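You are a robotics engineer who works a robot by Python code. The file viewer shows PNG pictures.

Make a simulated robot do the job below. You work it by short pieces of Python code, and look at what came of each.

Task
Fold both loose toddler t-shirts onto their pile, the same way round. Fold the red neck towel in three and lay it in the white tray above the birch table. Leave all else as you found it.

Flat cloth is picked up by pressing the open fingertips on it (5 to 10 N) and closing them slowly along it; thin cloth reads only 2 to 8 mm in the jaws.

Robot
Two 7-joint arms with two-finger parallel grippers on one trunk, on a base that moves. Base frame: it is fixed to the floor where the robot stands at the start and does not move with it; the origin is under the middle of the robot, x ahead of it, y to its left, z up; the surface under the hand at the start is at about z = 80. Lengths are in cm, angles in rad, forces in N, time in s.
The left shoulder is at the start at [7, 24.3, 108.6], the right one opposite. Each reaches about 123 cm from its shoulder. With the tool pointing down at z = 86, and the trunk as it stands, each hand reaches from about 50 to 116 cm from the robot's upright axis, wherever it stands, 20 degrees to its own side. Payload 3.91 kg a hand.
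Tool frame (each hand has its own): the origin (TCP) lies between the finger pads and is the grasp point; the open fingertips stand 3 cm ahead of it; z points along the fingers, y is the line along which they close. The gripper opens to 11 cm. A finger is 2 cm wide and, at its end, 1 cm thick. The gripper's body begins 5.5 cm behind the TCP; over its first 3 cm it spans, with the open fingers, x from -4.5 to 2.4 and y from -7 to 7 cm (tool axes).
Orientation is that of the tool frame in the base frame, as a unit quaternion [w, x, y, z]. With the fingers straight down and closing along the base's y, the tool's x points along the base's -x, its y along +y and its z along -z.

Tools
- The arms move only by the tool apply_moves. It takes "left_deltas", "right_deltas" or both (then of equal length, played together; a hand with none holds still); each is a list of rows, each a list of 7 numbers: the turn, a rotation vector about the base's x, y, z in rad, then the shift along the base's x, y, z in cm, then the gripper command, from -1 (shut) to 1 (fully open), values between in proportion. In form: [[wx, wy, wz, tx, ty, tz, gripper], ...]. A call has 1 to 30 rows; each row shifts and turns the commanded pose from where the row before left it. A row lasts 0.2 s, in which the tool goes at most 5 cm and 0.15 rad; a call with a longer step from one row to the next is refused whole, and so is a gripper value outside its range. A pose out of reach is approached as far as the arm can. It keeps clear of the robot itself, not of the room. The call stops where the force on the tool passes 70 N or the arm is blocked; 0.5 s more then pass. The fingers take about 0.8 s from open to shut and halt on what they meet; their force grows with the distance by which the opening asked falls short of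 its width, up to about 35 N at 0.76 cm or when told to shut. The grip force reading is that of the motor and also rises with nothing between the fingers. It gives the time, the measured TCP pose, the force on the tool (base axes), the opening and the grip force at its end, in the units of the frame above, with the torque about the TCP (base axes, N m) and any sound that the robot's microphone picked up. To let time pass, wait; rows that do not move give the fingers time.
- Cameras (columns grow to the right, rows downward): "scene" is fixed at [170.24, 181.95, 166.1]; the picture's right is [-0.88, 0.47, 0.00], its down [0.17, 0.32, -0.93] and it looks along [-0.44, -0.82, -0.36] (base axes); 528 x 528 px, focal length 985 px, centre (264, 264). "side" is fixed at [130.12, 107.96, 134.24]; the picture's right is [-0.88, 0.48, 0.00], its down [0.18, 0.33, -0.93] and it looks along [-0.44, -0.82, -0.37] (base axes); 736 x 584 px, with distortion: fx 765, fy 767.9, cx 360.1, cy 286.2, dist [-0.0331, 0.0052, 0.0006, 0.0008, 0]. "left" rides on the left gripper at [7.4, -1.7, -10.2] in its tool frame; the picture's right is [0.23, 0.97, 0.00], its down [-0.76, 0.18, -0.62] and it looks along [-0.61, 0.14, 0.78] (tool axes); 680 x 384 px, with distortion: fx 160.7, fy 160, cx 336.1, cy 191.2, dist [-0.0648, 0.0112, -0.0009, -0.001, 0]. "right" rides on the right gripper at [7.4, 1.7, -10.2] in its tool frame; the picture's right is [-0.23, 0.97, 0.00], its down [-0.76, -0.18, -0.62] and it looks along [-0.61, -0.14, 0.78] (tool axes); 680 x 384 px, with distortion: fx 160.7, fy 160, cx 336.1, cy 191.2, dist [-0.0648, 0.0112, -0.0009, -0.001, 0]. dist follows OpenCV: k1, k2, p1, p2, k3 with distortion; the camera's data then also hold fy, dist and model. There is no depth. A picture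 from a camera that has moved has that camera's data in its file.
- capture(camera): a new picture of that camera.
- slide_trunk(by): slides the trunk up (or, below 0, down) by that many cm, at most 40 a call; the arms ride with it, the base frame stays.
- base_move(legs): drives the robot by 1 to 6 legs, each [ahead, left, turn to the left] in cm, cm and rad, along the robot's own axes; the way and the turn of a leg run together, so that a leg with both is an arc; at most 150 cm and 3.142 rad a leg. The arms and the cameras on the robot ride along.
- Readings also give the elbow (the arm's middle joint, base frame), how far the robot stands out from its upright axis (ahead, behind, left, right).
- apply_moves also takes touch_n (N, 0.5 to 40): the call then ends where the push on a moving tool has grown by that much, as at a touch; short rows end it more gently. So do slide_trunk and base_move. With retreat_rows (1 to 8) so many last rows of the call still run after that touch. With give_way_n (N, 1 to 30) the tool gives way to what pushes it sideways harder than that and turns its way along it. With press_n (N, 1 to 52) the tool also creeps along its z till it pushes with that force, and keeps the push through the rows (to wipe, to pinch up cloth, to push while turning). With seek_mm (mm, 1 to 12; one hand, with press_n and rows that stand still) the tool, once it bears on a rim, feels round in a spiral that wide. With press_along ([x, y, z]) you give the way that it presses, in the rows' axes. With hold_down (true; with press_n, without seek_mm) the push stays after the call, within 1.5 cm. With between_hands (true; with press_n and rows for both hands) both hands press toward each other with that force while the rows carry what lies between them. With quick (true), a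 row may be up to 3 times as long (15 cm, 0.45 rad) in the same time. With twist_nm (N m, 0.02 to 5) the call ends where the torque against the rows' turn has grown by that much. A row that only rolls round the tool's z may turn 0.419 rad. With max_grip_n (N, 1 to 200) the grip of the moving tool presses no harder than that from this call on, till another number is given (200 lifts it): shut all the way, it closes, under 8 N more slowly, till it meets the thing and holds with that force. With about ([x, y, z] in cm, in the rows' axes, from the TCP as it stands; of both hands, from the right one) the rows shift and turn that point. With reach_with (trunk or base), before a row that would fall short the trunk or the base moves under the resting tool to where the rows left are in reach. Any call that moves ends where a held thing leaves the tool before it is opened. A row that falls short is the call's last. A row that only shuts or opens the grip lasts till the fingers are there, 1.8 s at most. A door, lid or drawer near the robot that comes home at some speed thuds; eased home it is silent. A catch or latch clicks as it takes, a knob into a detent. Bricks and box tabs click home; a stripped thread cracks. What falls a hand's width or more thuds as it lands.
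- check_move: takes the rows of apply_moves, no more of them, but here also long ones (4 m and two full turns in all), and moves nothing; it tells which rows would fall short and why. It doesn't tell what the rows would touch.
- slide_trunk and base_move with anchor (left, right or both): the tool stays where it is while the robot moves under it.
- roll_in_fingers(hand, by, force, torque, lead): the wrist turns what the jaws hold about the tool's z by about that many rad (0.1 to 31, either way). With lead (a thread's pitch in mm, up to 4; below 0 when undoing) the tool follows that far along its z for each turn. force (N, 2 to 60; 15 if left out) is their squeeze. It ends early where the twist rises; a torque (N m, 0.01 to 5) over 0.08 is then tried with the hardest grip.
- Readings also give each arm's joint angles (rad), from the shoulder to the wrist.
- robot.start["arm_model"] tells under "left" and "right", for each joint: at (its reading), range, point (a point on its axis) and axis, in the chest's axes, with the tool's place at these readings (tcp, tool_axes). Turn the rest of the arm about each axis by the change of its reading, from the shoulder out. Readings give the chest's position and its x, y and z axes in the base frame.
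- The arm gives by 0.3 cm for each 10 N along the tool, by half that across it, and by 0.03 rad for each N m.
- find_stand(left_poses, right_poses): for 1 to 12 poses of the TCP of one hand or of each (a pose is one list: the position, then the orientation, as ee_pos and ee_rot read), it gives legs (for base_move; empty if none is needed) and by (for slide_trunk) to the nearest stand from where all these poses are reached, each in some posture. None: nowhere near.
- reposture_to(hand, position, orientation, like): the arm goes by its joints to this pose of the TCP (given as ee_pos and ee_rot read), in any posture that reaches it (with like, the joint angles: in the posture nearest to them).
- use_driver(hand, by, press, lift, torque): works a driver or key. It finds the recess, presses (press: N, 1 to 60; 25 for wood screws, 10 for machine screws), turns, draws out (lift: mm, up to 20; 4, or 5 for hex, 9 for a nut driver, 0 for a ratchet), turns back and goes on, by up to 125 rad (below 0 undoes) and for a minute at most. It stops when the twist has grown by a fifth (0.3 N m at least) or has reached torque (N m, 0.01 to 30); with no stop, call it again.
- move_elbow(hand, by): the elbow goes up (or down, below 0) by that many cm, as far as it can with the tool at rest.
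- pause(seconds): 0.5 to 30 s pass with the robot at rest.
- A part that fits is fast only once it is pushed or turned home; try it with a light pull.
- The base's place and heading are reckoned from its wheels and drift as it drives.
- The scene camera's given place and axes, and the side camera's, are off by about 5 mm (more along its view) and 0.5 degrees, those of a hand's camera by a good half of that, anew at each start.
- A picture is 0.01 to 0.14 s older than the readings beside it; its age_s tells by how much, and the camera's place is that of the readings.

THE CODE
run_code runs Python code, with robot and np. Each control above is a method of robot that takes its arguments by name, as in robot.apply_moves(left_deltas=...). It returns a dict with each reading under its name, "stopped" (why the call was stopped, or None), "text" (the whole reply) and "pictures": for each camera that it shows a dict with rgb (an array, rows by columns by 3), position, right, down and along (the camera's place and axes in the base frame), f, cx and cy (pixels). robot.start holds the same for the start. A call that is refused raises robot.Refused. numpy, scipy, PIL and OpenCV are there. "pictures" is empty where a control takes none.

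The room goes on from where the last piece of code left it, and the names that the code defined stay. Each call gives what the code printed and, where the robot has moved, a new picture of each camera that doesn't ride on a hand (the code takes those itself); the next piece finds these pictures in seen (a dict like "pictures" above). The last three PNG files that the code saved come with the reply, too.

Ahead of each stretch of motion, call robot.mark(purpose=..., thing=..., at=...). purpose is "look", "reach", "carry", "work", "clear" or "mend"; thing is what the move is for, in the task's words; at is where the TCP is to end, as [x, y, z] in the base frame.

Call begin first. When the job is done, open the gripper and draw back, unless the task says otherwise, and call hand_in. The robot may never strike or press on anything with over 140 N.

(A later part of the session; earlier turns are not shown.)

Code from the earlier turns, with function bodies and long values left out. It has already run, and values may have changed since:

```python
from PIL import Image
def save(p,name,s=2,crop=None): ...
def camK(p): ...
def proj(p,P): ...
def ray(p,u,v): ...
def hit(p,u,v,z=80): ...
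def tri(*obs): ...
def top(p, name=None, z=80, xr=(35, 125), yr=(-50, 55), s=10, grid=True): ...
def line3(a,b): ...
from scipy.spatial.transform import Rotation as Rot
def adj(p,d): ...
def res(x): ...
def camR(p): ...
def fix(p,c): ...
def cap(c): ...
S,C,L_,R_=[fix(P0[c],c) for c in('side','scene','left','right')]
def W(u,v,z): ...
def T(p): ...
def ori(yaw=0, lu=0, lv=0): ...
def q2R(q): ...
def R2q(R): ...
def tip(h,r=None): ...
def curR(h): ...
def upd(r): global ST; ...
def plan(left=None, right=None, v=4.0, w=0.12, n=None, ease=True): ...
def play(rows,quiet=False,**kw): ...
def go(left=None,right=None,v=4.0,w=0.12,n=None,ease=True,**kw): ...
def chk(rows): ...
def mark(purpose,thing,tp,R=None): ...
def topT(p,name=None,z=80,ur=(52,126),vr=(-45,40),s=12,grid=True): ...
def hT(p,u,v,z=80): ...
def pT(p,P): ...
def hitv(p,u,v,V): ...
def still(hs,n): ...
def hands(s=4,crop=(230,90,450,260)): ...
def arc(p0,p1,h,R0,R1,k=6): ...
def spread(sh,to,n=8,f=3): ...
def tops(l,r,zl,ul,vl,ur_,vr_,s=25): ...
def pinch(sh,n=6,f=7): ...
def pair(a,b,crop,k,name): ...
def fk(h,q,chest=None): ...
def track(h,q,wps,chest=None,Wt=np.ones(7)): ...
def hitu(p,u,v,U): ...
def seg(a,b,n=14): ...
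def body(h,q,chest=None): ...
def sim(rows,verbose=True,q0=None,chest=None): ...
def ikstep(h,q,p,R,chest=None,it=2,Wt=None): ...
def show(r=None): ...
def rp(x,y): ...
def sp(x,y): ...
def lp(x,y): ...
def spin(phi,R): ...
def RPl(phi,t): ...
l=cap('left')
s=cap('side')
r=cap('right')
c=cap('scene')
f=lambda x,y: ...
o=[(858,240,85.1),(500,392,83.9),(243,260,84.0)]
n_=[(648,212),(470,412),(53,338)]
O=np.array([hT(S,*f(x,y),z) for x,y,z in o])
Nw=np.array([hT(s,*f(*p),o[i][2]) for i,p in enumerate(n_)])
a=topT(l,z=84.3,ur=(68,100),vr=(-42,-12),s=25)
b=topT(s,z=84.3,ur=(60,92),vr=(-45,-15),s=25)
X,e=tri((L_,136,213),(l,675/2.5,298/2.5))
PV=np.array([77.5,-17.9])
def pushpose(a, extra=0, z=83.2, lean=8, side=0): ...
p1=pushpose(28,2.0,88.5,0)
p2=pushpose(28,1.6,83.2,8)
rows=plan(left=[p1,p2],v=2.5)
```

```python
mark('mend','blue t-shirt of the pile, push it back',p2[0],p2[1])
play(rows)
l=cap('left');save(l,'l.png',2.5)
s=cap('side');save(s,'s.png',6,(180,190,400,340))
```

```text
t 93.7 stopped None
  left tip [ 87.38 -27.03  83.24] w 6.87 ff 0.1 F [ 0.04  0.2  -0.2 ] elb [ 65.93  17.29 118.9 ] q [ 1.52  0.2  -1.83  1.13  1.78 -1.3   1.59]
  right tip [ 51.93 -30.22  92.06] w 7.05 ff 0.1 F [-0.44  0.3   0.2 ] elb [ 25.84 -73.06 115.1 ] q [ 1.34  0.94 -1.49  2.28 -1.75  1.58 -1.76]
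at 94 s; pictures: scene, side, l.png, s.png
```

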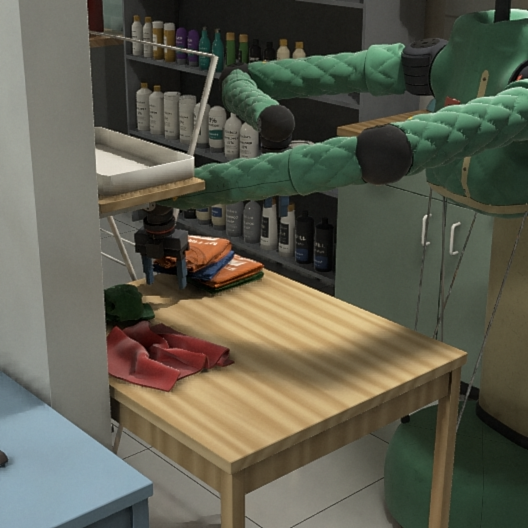

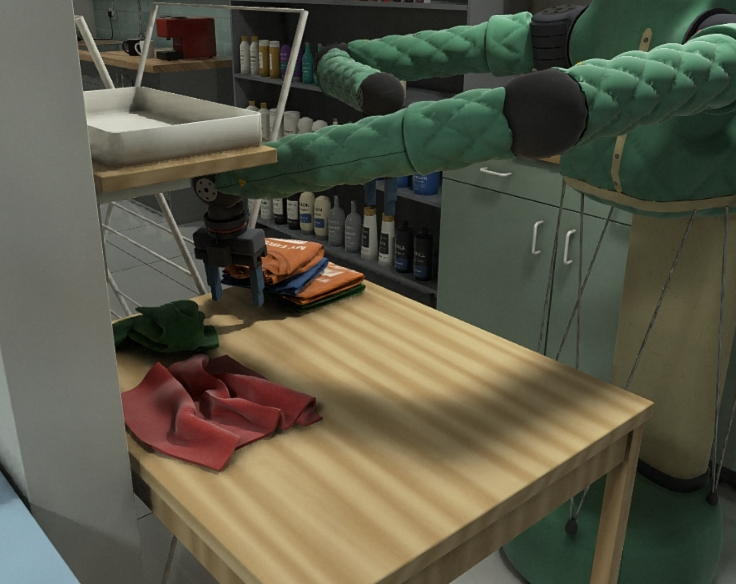

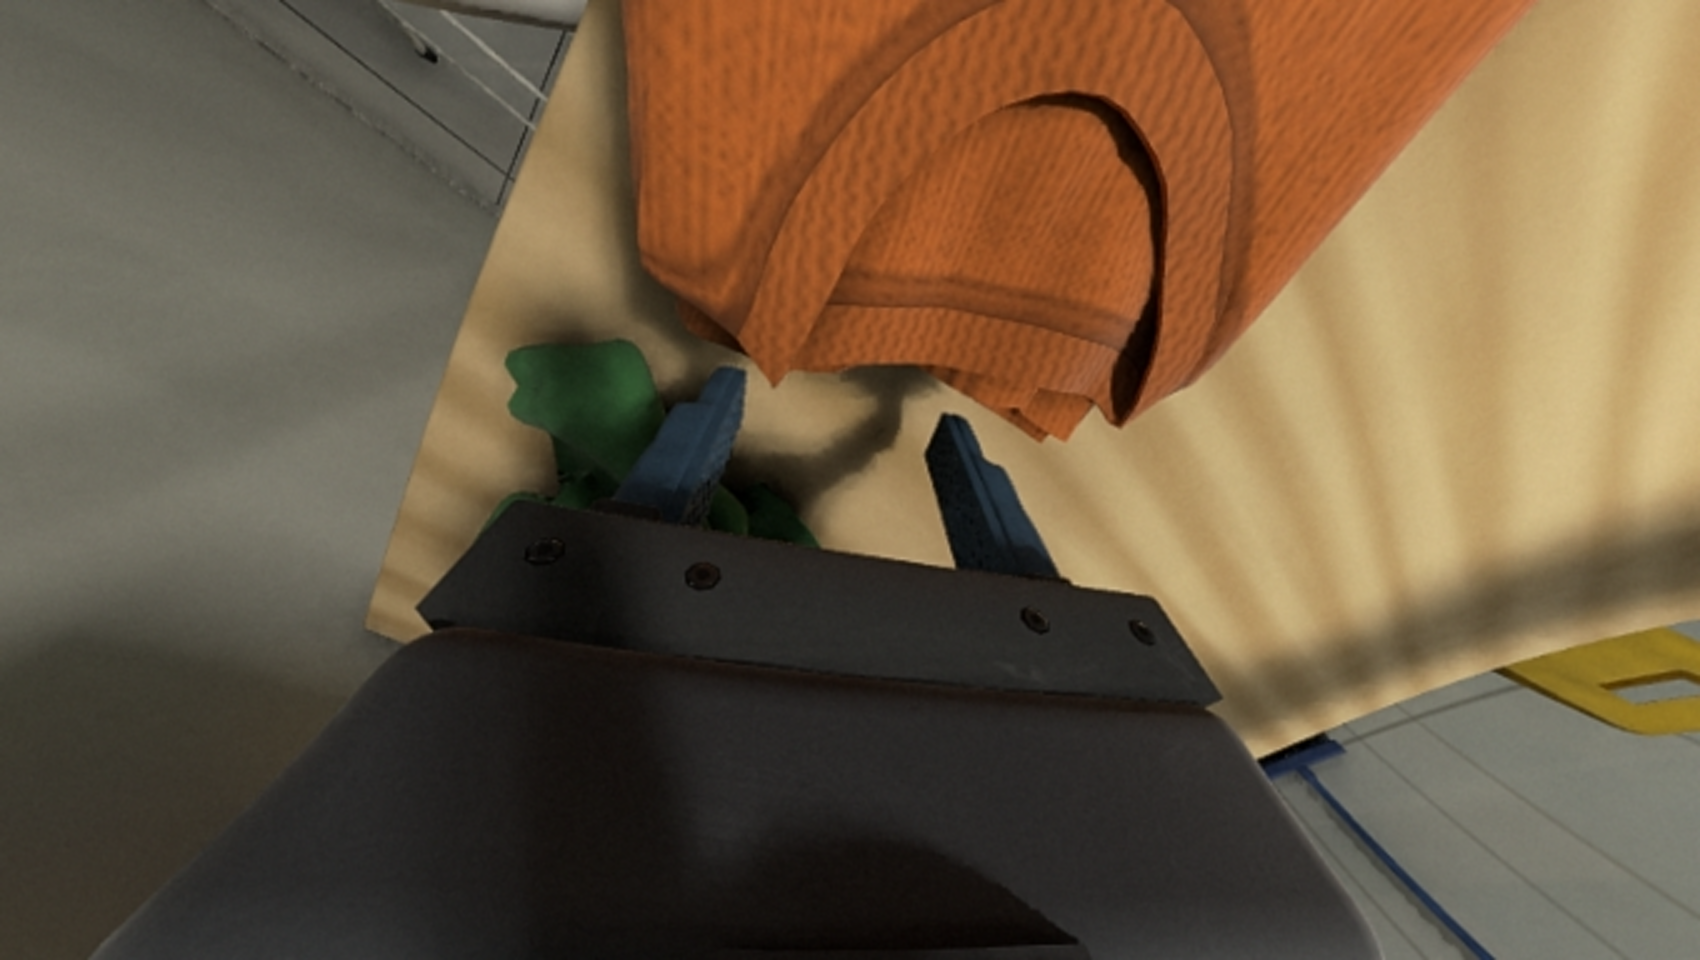

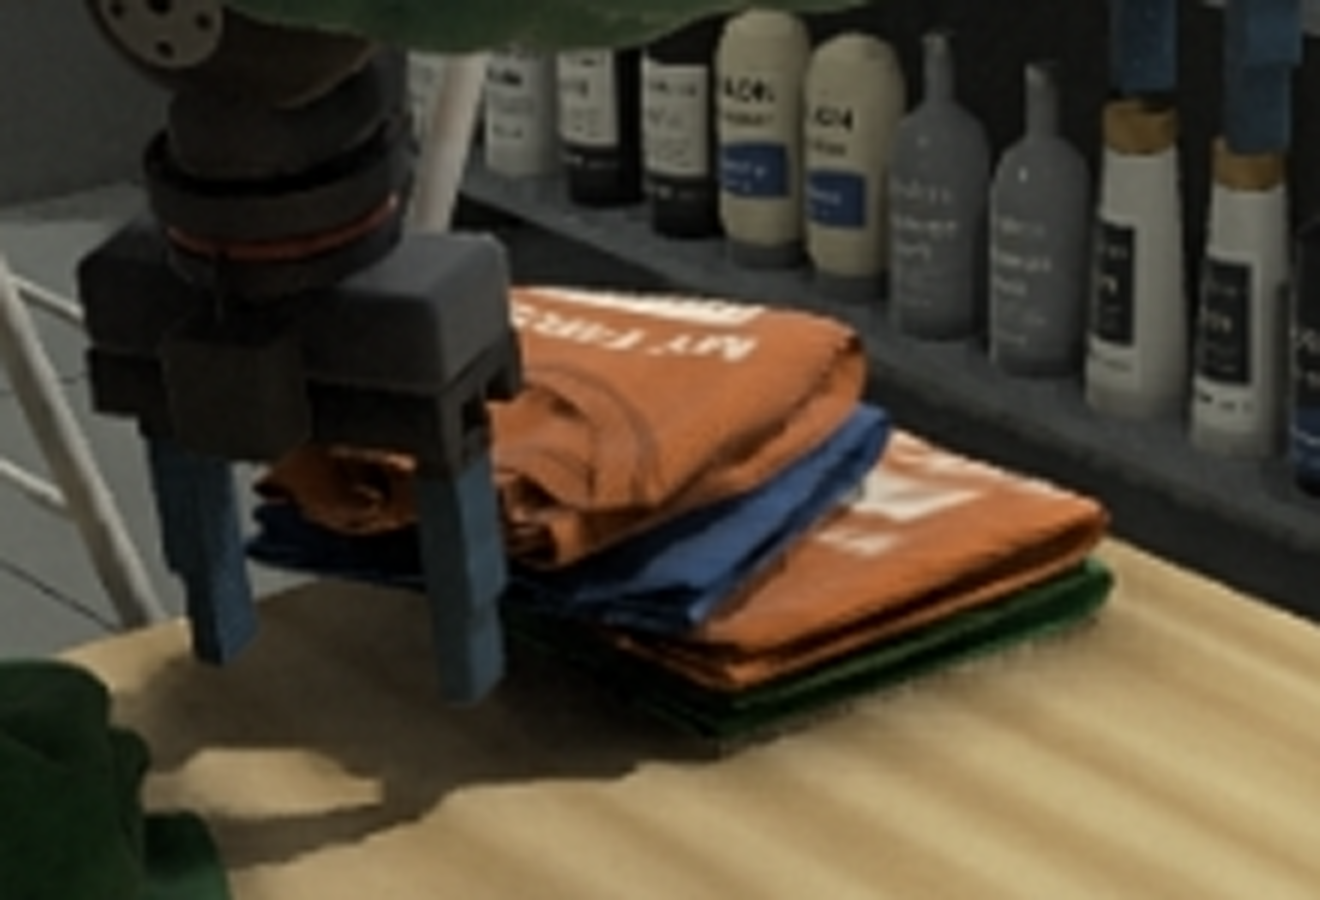

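```python
mark('mend','blue t-shirt of the pile, push it back',pushpose(0)[0],pushpose(0)[1])
go(left=[pushpose(27,0),pushpose(21,0,side=.1),pushpose(14,0,side=.3)],v=.8)
s=cap('side');save(s,'s.png',6,(180,190,400,340))
l=cap('left');save(l,'l.png',2)
```

```text
t 95.6 stopped None
  left tip [ 83.51 -29.16  83.12] w 6.87 ff 0.8 F [ 0.97  0.19 -0.1 ] elb [ 65.91  16.27 119.1 ] q [ 1.52  0.17 -1.84  1.19  1.76 -1.31  1.44]
  right tip [ 51.97 -30.19  92.05] w 7.05 ff 0.1 F [-0.15  0.24 -0.1 ] elb [ 25.96 -72.99 115.  ] q [ 1.34  0.94 -1.49  2.28 -1.75  1.58 -1.76]
at 96 s; pictures: scene, side, s.png, l.png
```

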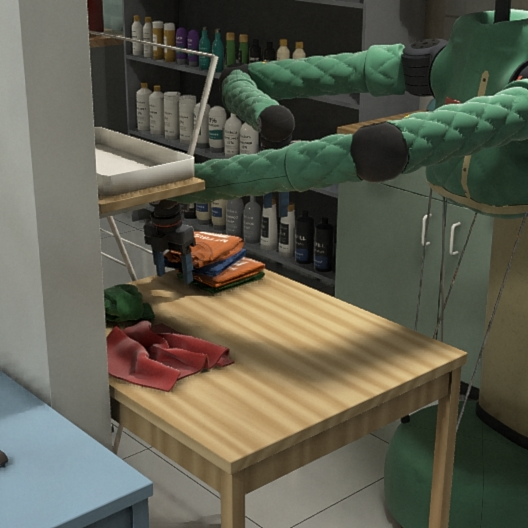

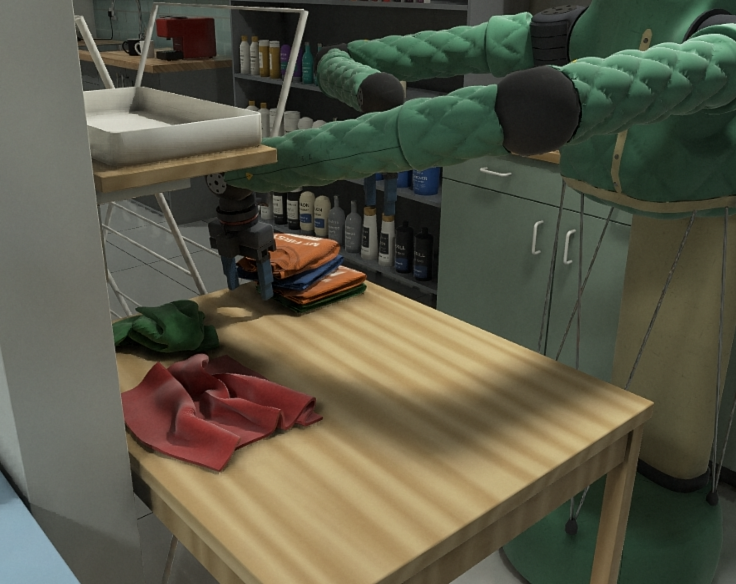

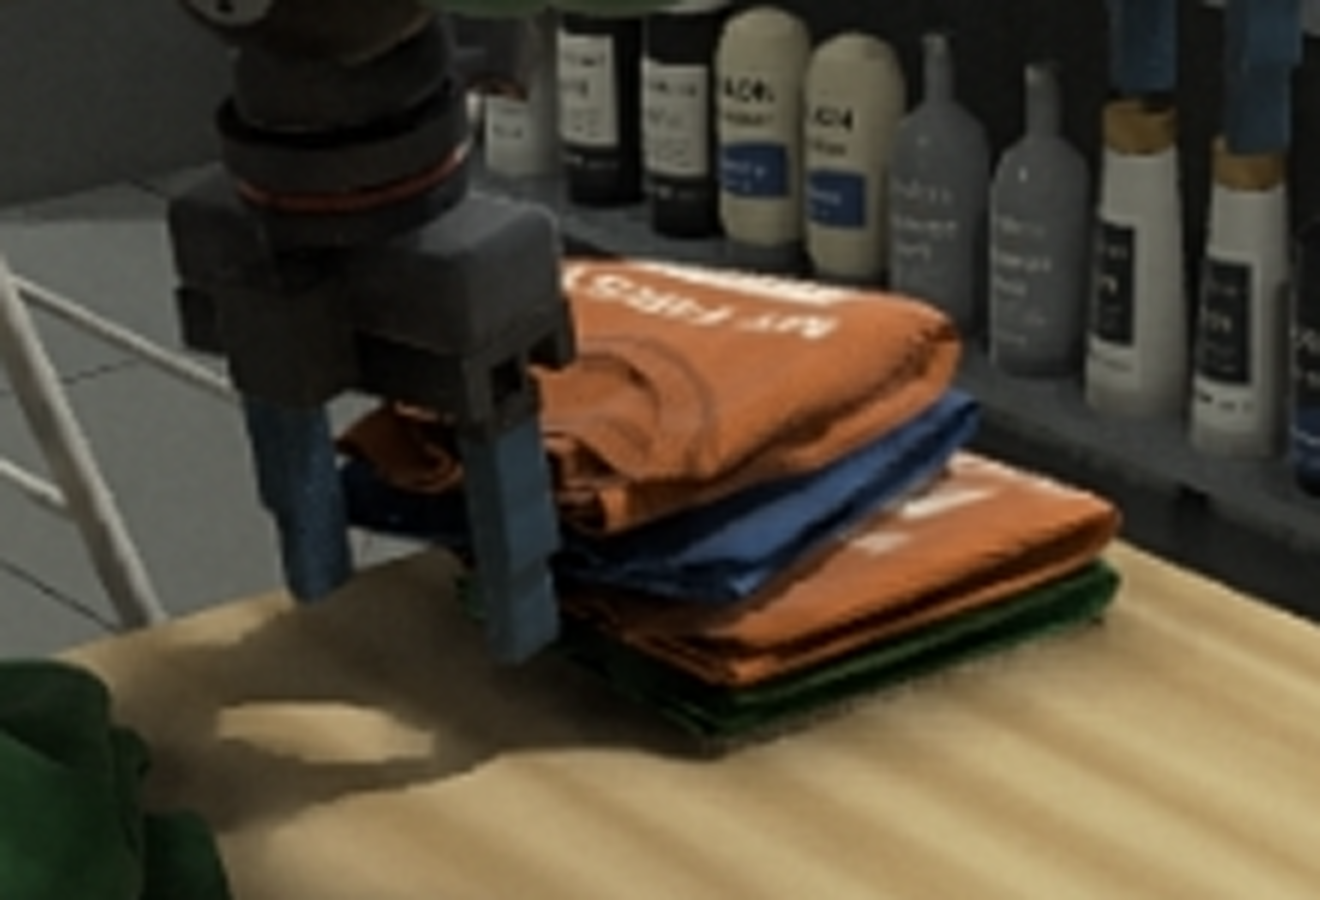

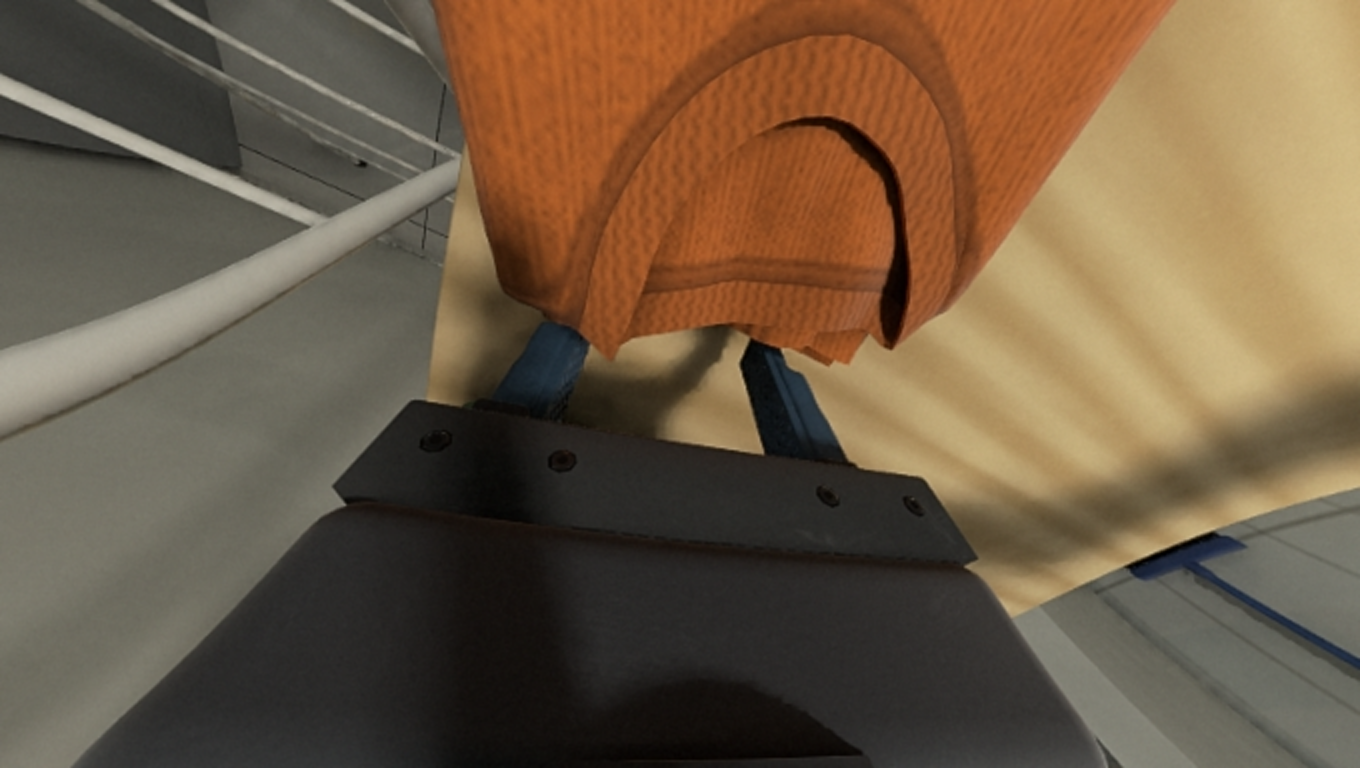

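```python
g6=lambda x,y:(180+x/6,190+y/6)
a=hT(s,*g6(976,402),85.1);b=hT(s,*g6(738,600),83.9);print(a,b,np.degrees(np.arctan2(*(b-a)[1::-1]))-2.6)
```

```text
[ 63.55 -27.88  85.1 ] [ 77.48 -21.87  83.9 ] 20.734544687184254
at 96 s; pictures: none, as the robot has not moved
```

```python
def fixt(f):
    # f: share of the remaining error; returns right and left poses of the three-point push
    a=20.7*f;R=Rot.from_euler('z',a,degrees=True);FL=np.array([78.1-.6*f,-21.64-.26*f,0])
    return (FL+R.apply([-13.9,-15.9,0])+[0,0,84.3],spin(a,ori(0,-50)),0.),(FL+R.apply([2.6,-8.8,0])+[0,0,83.2],spin(a,ori(0,8)),None)
pr=fixt(1)[0];so=Rot.from_euler('z',20.7,degrees=True)
pre=(pr[0]+so.apply([-5.5,-1.6,2.5]),pr[1],1.0)
rows=plan(right=[pre],v=3.5);sim(rows);chk(rows);print(pre[0],pr[0])
sim(plan(right=[pre,(pr[0]+so.apply([0,-1.2,0]),pr[1],0),pr,fixt(.5)[0],fixt(0)[0]],left=[(None,None,None)]*3+[fixt(.5)[1],fixt(0)[1]]))
```

```text
10 rows; tight: {'left pile': (6.97, 0, 'body'), 'right joint': (0.22, 1, 4)}
    left elbow [ 66.12  15.68 119.14] [ 1.52  0.17 -1.84  1.19  1.76 -1.31  1.44]
    right elbow [  9.17 -78.75 113.93] [ 1.14  1.25 -1.52  2.12 -2.37  0.54 -2.51]
10 rows: every row is in reach
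[ 65.54 -45.13  86.8 ] [ 70.12 -41.69  84.3 ]
15 rows; tight: {'left pile': (6.94, 12, 'body'), 'right joint': (0.03, 14, 5), 'right rack': (4.03, 10, 'body'), 'right pile': (4.57, 11, 'body')}
    left elbow [ 66.02  14.78 119.24] [ 1.53  0.16 -1.84  1.23  1.75 -1.33  1.26]
    right elbow [ 11.84 -73.65  99.25] [ 0.66  1.03 -1.06  2.24 -2.83  1.07 -2.09]
at 96 s; pictures: scene, side
```

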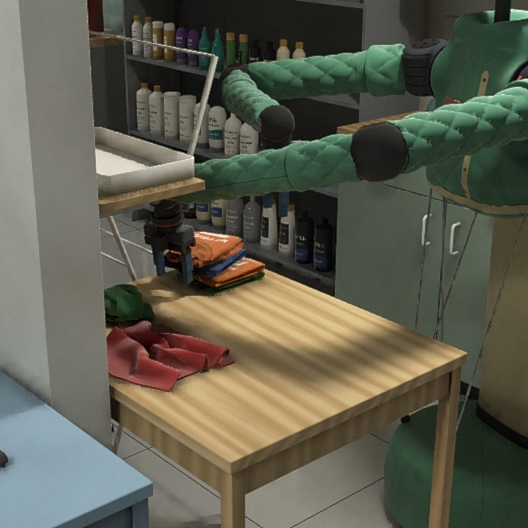

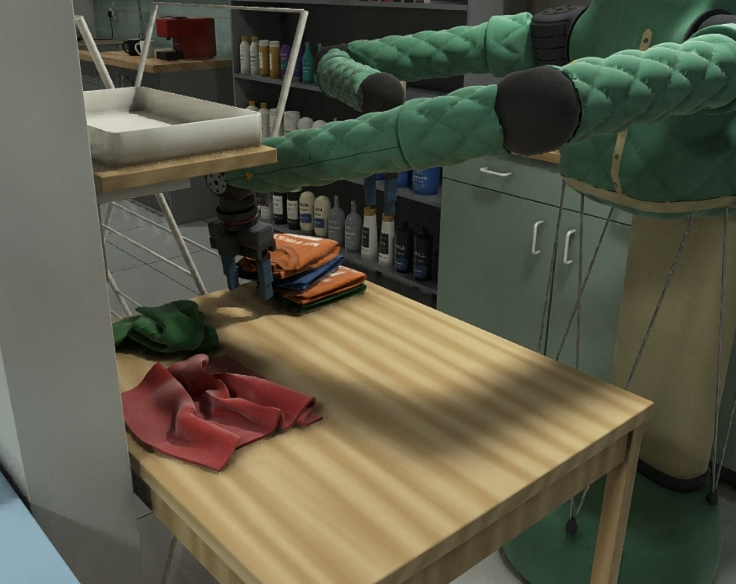

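```python
print('counter corner',hT(S,441,132,90),'shelving',hT(S,241,232,0))
def fixt(f):
    a=20.7*f;R=Rot.from_euler('z',a,degrees=True);FL=np.array([78.1-.6*f,-21.64-.26*f,0])
    return (FL+R.apply([-13.9,-15.9,0])+[0,0,84.3],spin(10+12*f,ori(0,-44)),0.),(FL+R.apply([2.6,-8.8,0])+[0,0,83.2],spin(a,ori(0,8)),None)
pr=fixt(1)[0];pre=(pr[0]+so.apply([-5.5,-1.6,2.5]),pr[1],0.)
sim(plan(right=[pre,(pr[0]+so.apply([0,-1.2,0]),pr[1],0),pr,fixt(.5)[0],fixt(0)[0]],left=[(None,None,None)]*3+[fixt(.5)[1],fixt(0)[1]]))
mark('mend','blue t-shirt of the pile, push it back',pr[0],pr[1])
go(right=[pre],v=3.5)
r=cap('right');save(r,'r.png',2.5);topT(r,'a.png',z=84.5,ur=(56,84),vr=(-52,-20),s=28)
s=cap('side');save(s,'s.png',6,(180,190,400,340))
```

```text
counter corner [-24.13 -85.83  90.  ] shelving [ -69.59 -278.85    0.  ]
14 rows; tight: {'left pile': (6.94, 11, 'body'), 'right joint': (0.21, 1, 4), 'right rack': (3.04, 10, 'body'), 'right pile': (4.99, 10, 'body')}
    left elbow [ 66.02  14.78 119.24] [ 1.53  0.16 -1.84  1.23  1.75 -1.33  1.26]
    right elbow [ 14.88 -76.52 108.81] [ 1.04  1.11 -1.45  2.21 -2.6   0.9  -2.16]
t 99.0 stopped None
  left tip [ 83.46 -29.2   83.13] w 6.87 ff 0.0 F [ 0.14  0.17 -0.4 ] elb [ 65.91  16.27 119.1 ] q [ 1.52  0.18 -1.84  1.19  1.76 -1.31  1.44]
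  right tip [ 65.53 -44.86  86.77] w 0.0 ff 27.1 F [-0.17  0.14  0.3 ] elb [ 10.39 -78.02 114.5 ] q [ 1.18  1.23 -1.52  2.1  -2.2   0.65 -2.64]
at 99 s; pictures: scene, side, r.png, a.png, s.png
```

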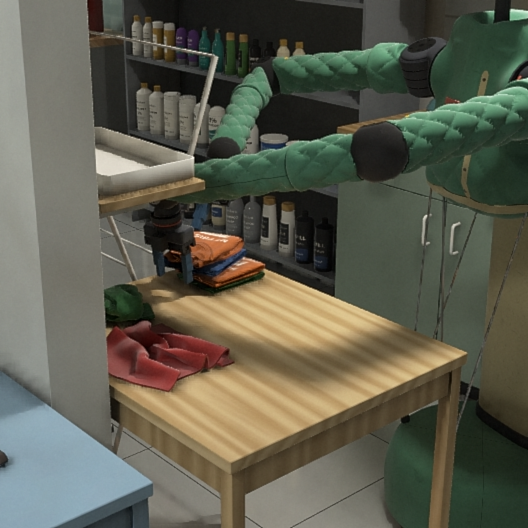

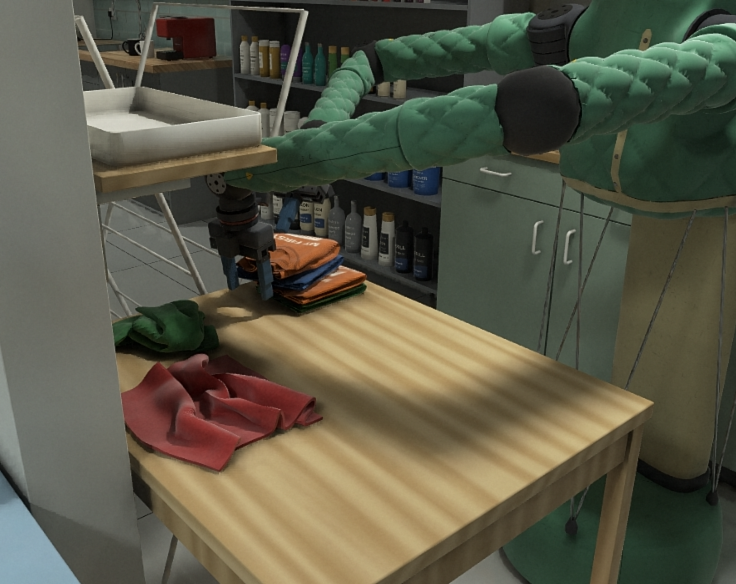

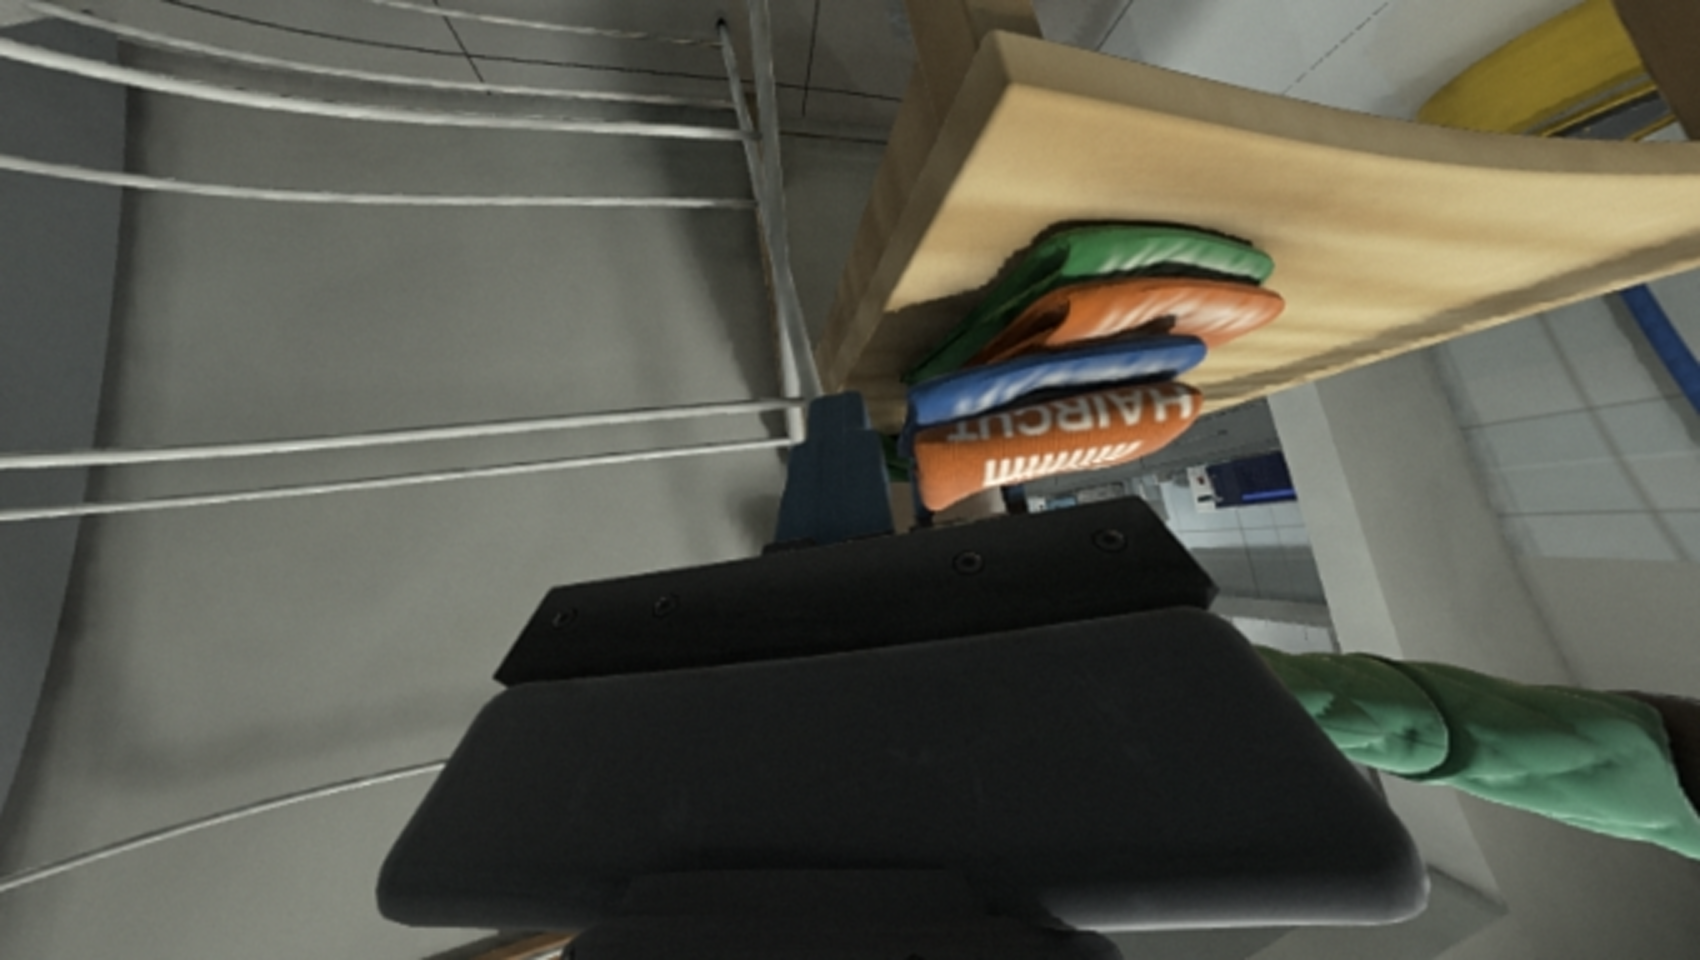

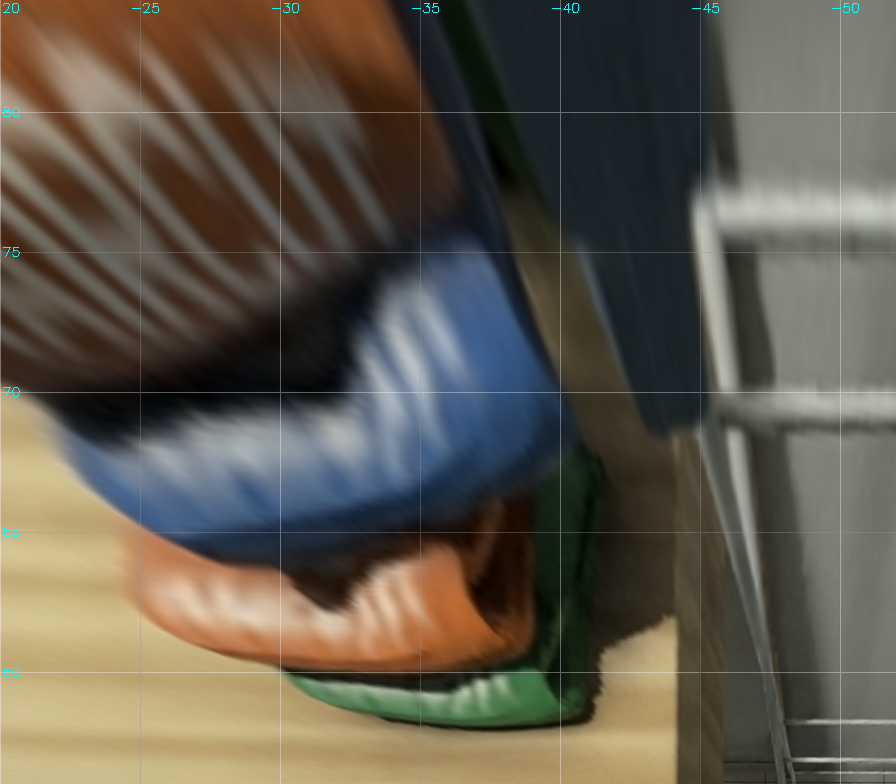

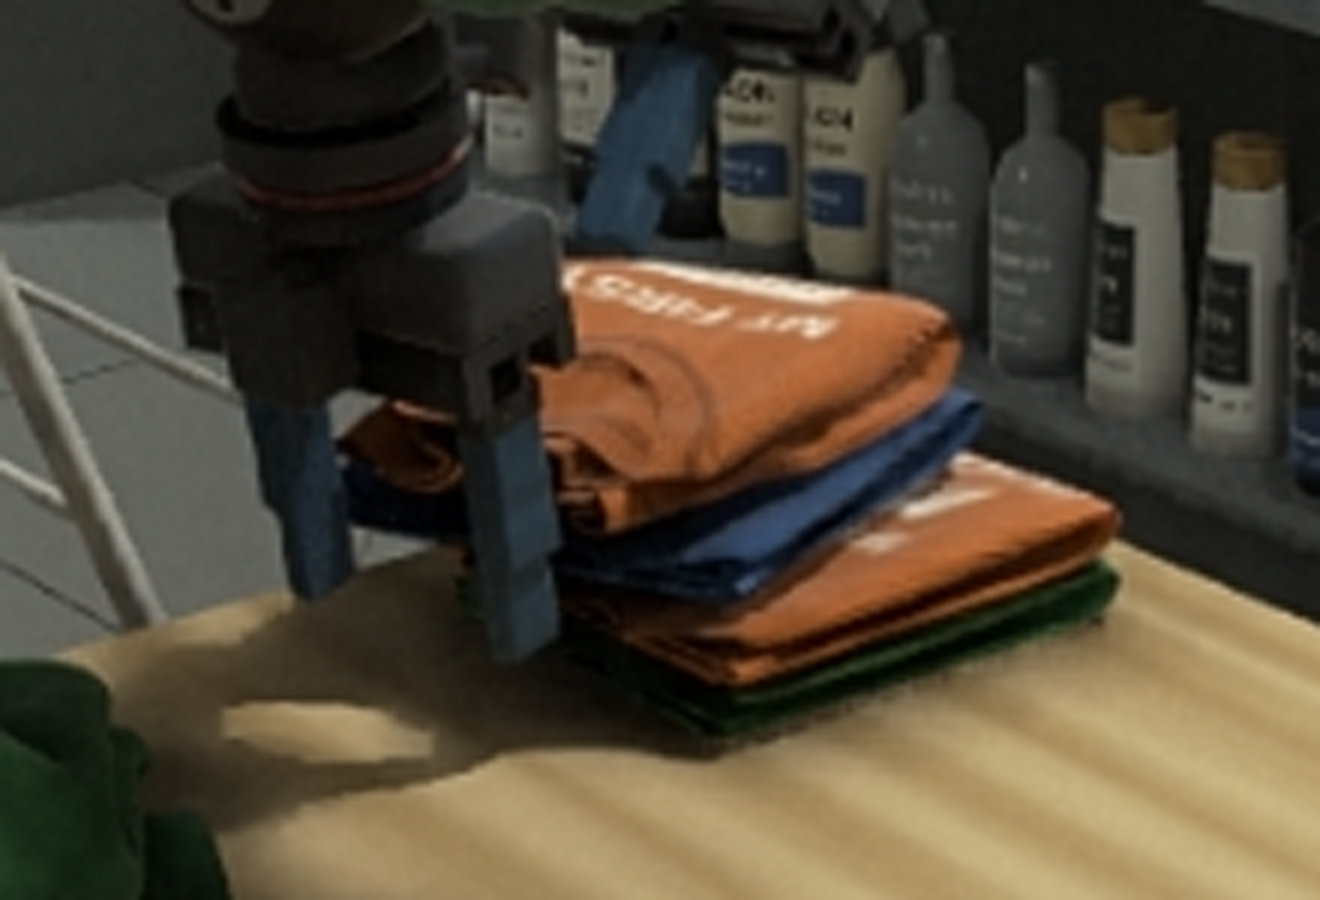

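```python
rows=plan(right=[(pr[0]+so.apply([0,-1.1,0]),pr[1],0)],v=2);play(rows)
go(right=[fixt(1)[0],fixt(.66)[0],fixt(.33)[0],fixt(.04)[0]],left=[(None,None,None),(fixt(.66)[1][0],spin(11,ori(0,8)),None),fixt(.33)[1],fixt(.04)[1]],v=.7)
r=cap('right');save(r,'r.png',4,(280,20,600,240))
s=cap('side');save(s,'s.png',6,(180,190,400,340))
```

```text
t 100.8 stopped None
  left tip [ 83.46 -29.19  83.13] w 6.87 ff 0.2 F [-0.1   0.02 -0.3 ] elb [ 65.91  16.27 119.1 ] q [ 1.52  0.18 -1.84  1.19  1.76 -1.31  1.44]
  right tip [ 70.58 -42.78  84.24] w 0.0 ff 27.2 F [ 0.18  0.37 -0.1 ] elb [ 15.76 -76.45 112.  ] q [ 1.16  1.11 -1.51  2.   -2.23  0.65 -2.63]
t 104.6 stopped None
  left tip [ 80.81 -30.37  83.22] w 6.87 ff 0.0 F [ 0.04  0.2  -0.1 ] elb [ 65.76  15.58 118.8 ] q [ 1.52  0.16 -1.82  1.23  1.75 -1.34  1.27]
  right tip [ 64.28 -37.72  84.37] w 0.0 ff 27.9 F [-0.05  0.22  0.1 ] elb [ 14.83 -76.04 109.5 ] q [ 1.06  1.11 -1.46  2.21 -2.6   0.9  -2.17]
at 105 s; pictures: scene, side, r.png, s.png
```

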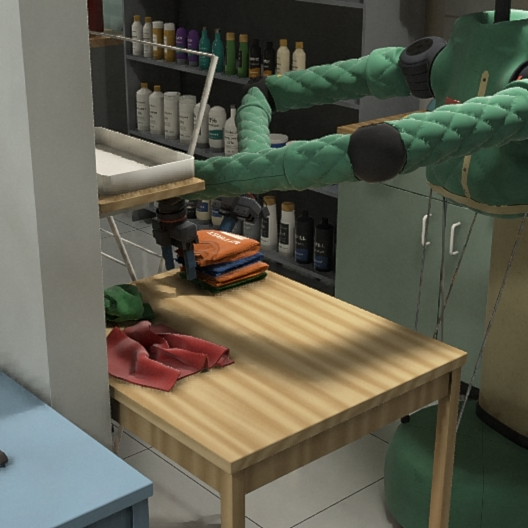

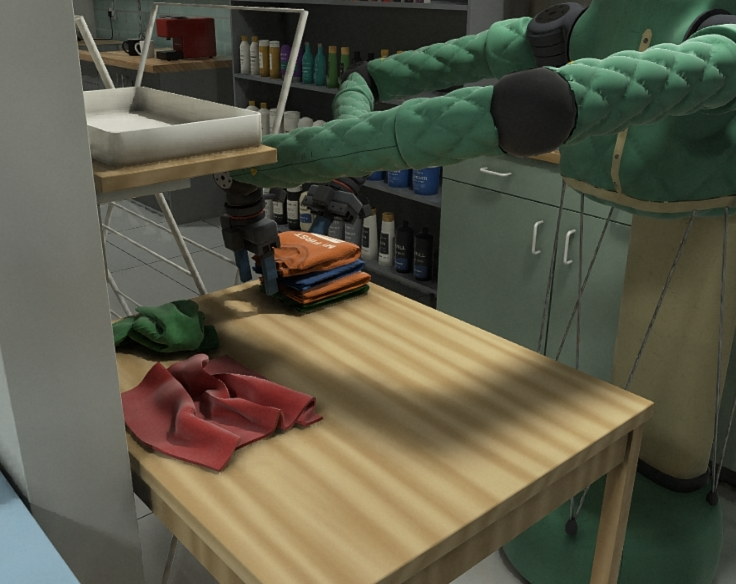

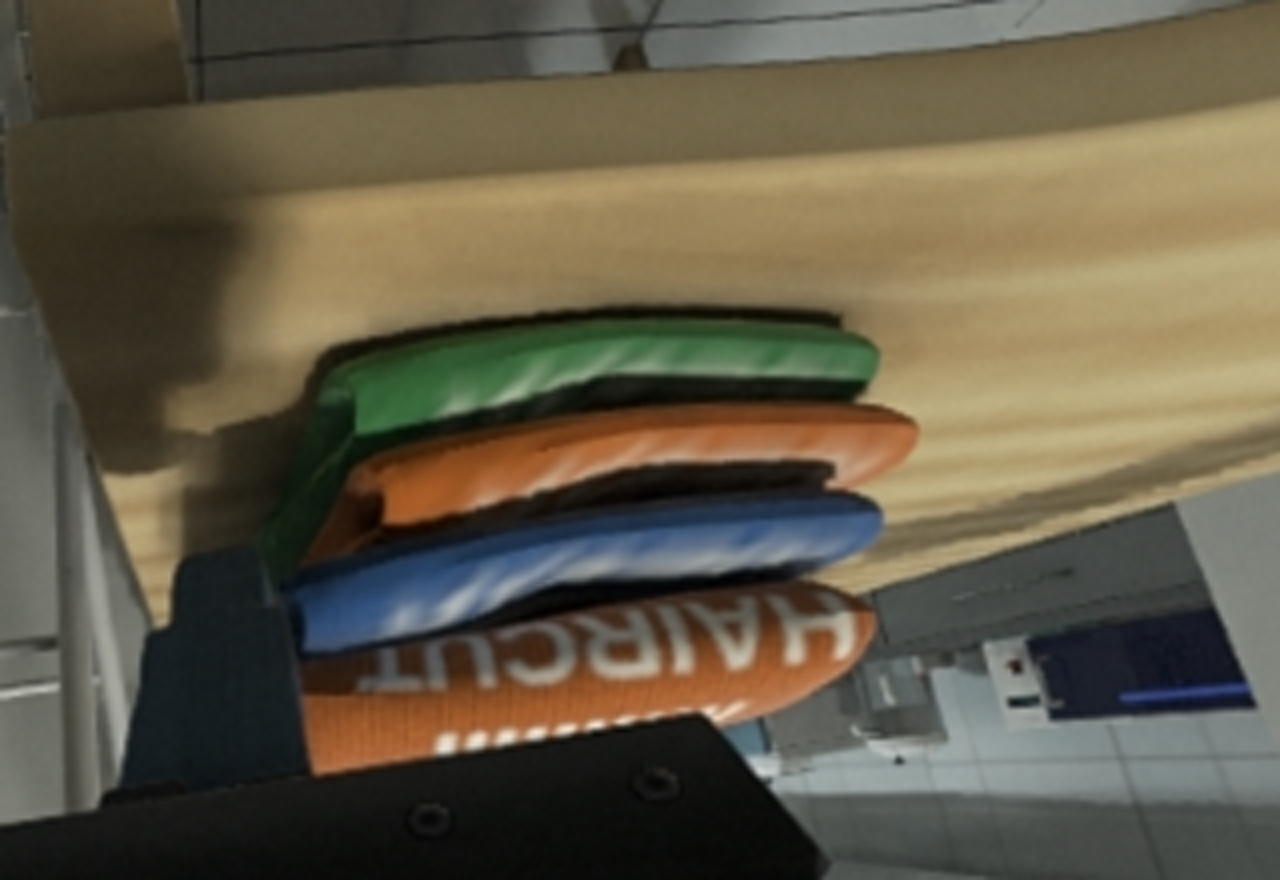

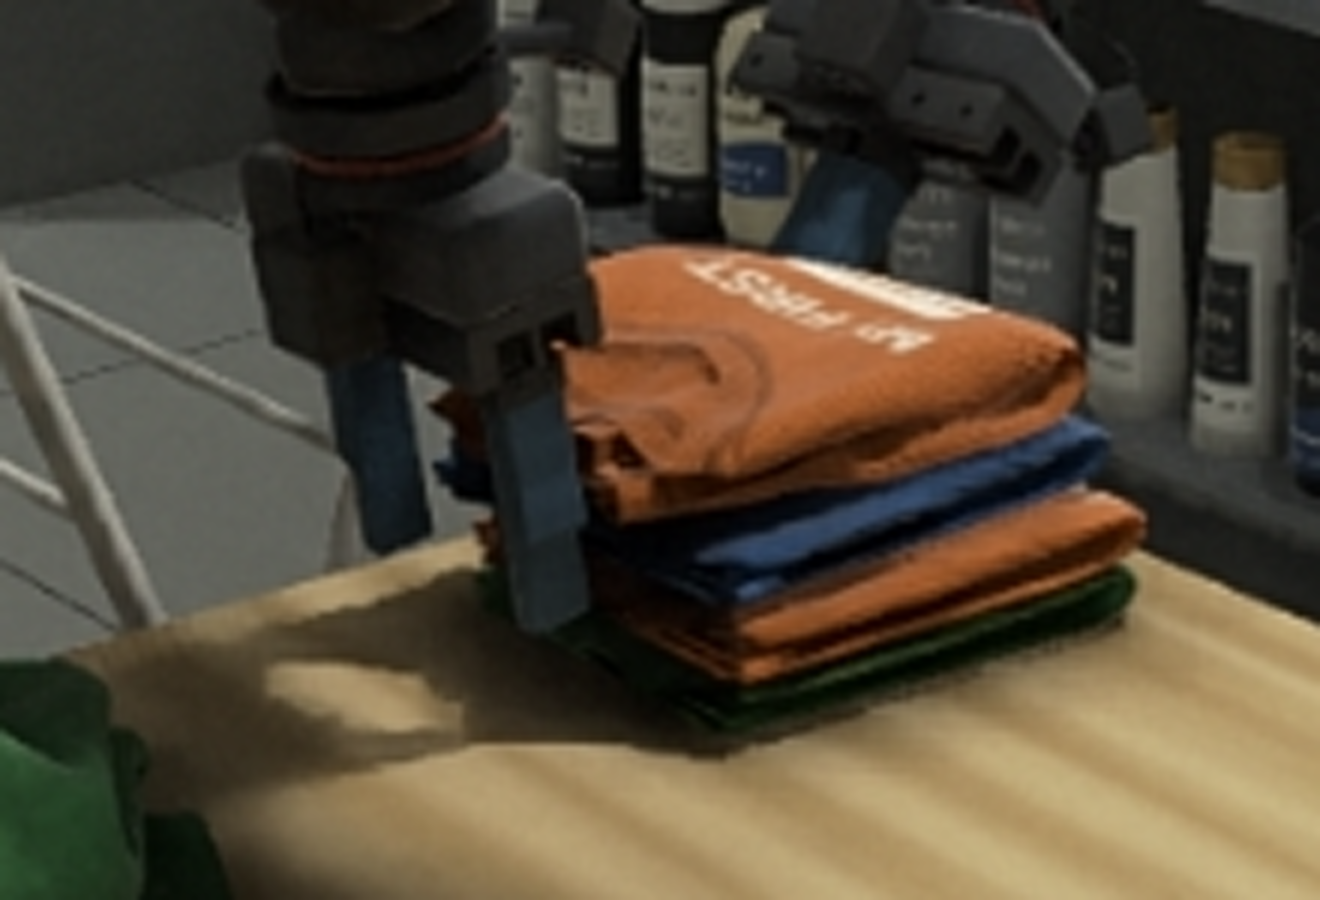

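```python
mark('reach','green t-shirt',(93,-24,89),ori(0,-22,8))
rows=plan(left=[((84,-30,83.8),ori(0,5),7),((88,-27,87),ori(0,-6,3),8),((93,-24,89),ori(0,-22,8),9)],right=[((63.3,-39.5,85),None,0),((57,-37,90),ori(5,-30),2),((52,-26,94),ori(0,-10),5)],v=3);sim(rows);chk(rows)
play(rows)
l=cap('left');save(l,'l.png',6,(220,90,460,250))
s=cap('side');save(s,'s.png',7,(95,215,385,385))
```

```text
10 rows; tight: {'left shelf': (6.39, 3, 'wrist'), 'right joint': (0.12, 7, 4)}
    left elbow [ 66.39  23.37 124.93] [ 1.64  0.32 -1.92  1.4   1.31 -1.03  1.44]
    right elbow [ 28.13 -72.01 112.24] [ 1.28  0.88 -1.41  2.37 -1.92  1.61 -1.91]
10 rows: every row is in reach
t 107.8 stopped None
  left tip [ 93.08 -23.98  89.02] w 8.88 ff 0.0 F [ 0.09  0.39 -0.5 ] elb [ 66.17  23.89 125.3 ] q [ 1.65  0.31 -1.93  1.4   1.32 -1.02  1.44]
  right tip [ 52.04 -25.92  93.94] w 5.01 ff 0.0 F [ 0.44 -0.3   0.1 ] elb [ 27.82 -71.55 112.5 ] q [ 1.28  0.89 -1.41  2.37 -1.92  1.6  -1.9 ]
at 108 s; pictures: scene, side, l.png
```

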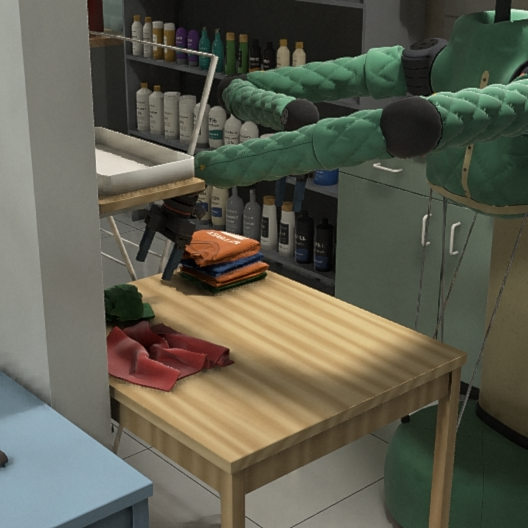

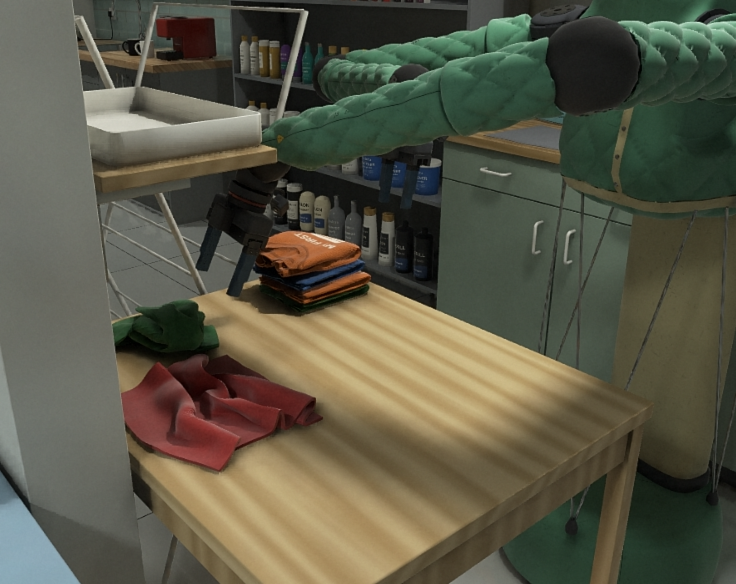

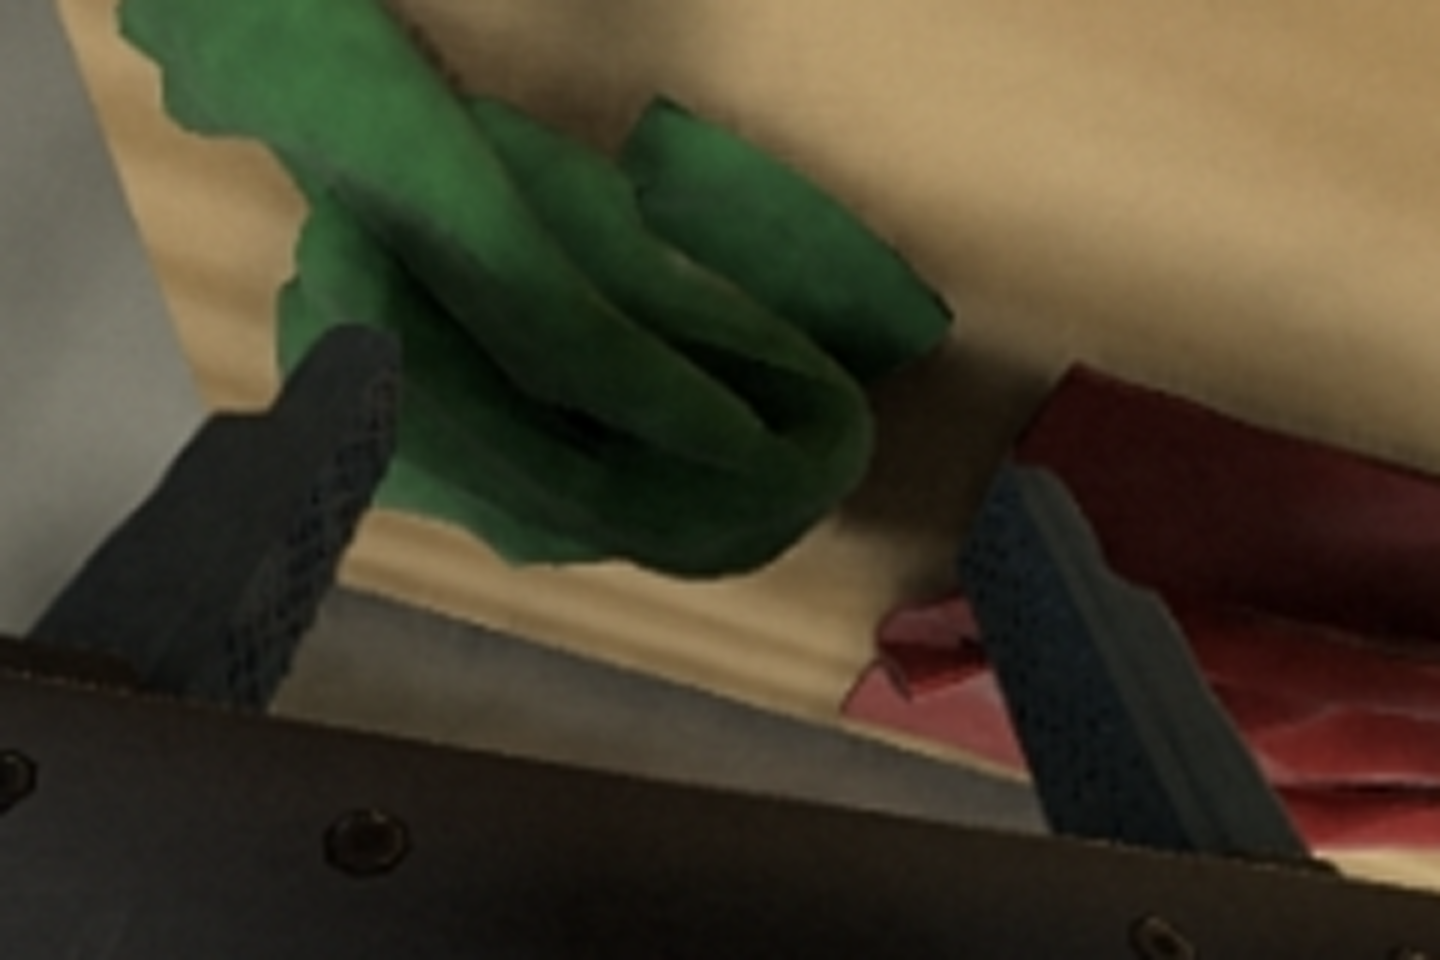

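```python
def capN(c,n=6):
    ps=[cap(c) for _ in range(n)];p=dict(ps[0]);p['rgb']=np.mean([q['rgb'] for q in ps],0).astype(np.uint8);return p
def bright(a,g=.6,k=1.3): return np.clip((a/255.)**g*255*k,0,255).astype(np.uint8)
l=capN('left');s=capN('side')
save(bright(l['rgb']),'l.png',8,(215,55,400,200))
save(bright(S['rgb']),'a.png',12,(105,290,230,365))
save(bright(s['rgb'],.7,1.1),'s.png',6,(95,215,385,385))
```

```text
at 108 s; pictures: l.png, a.png, s.png
```

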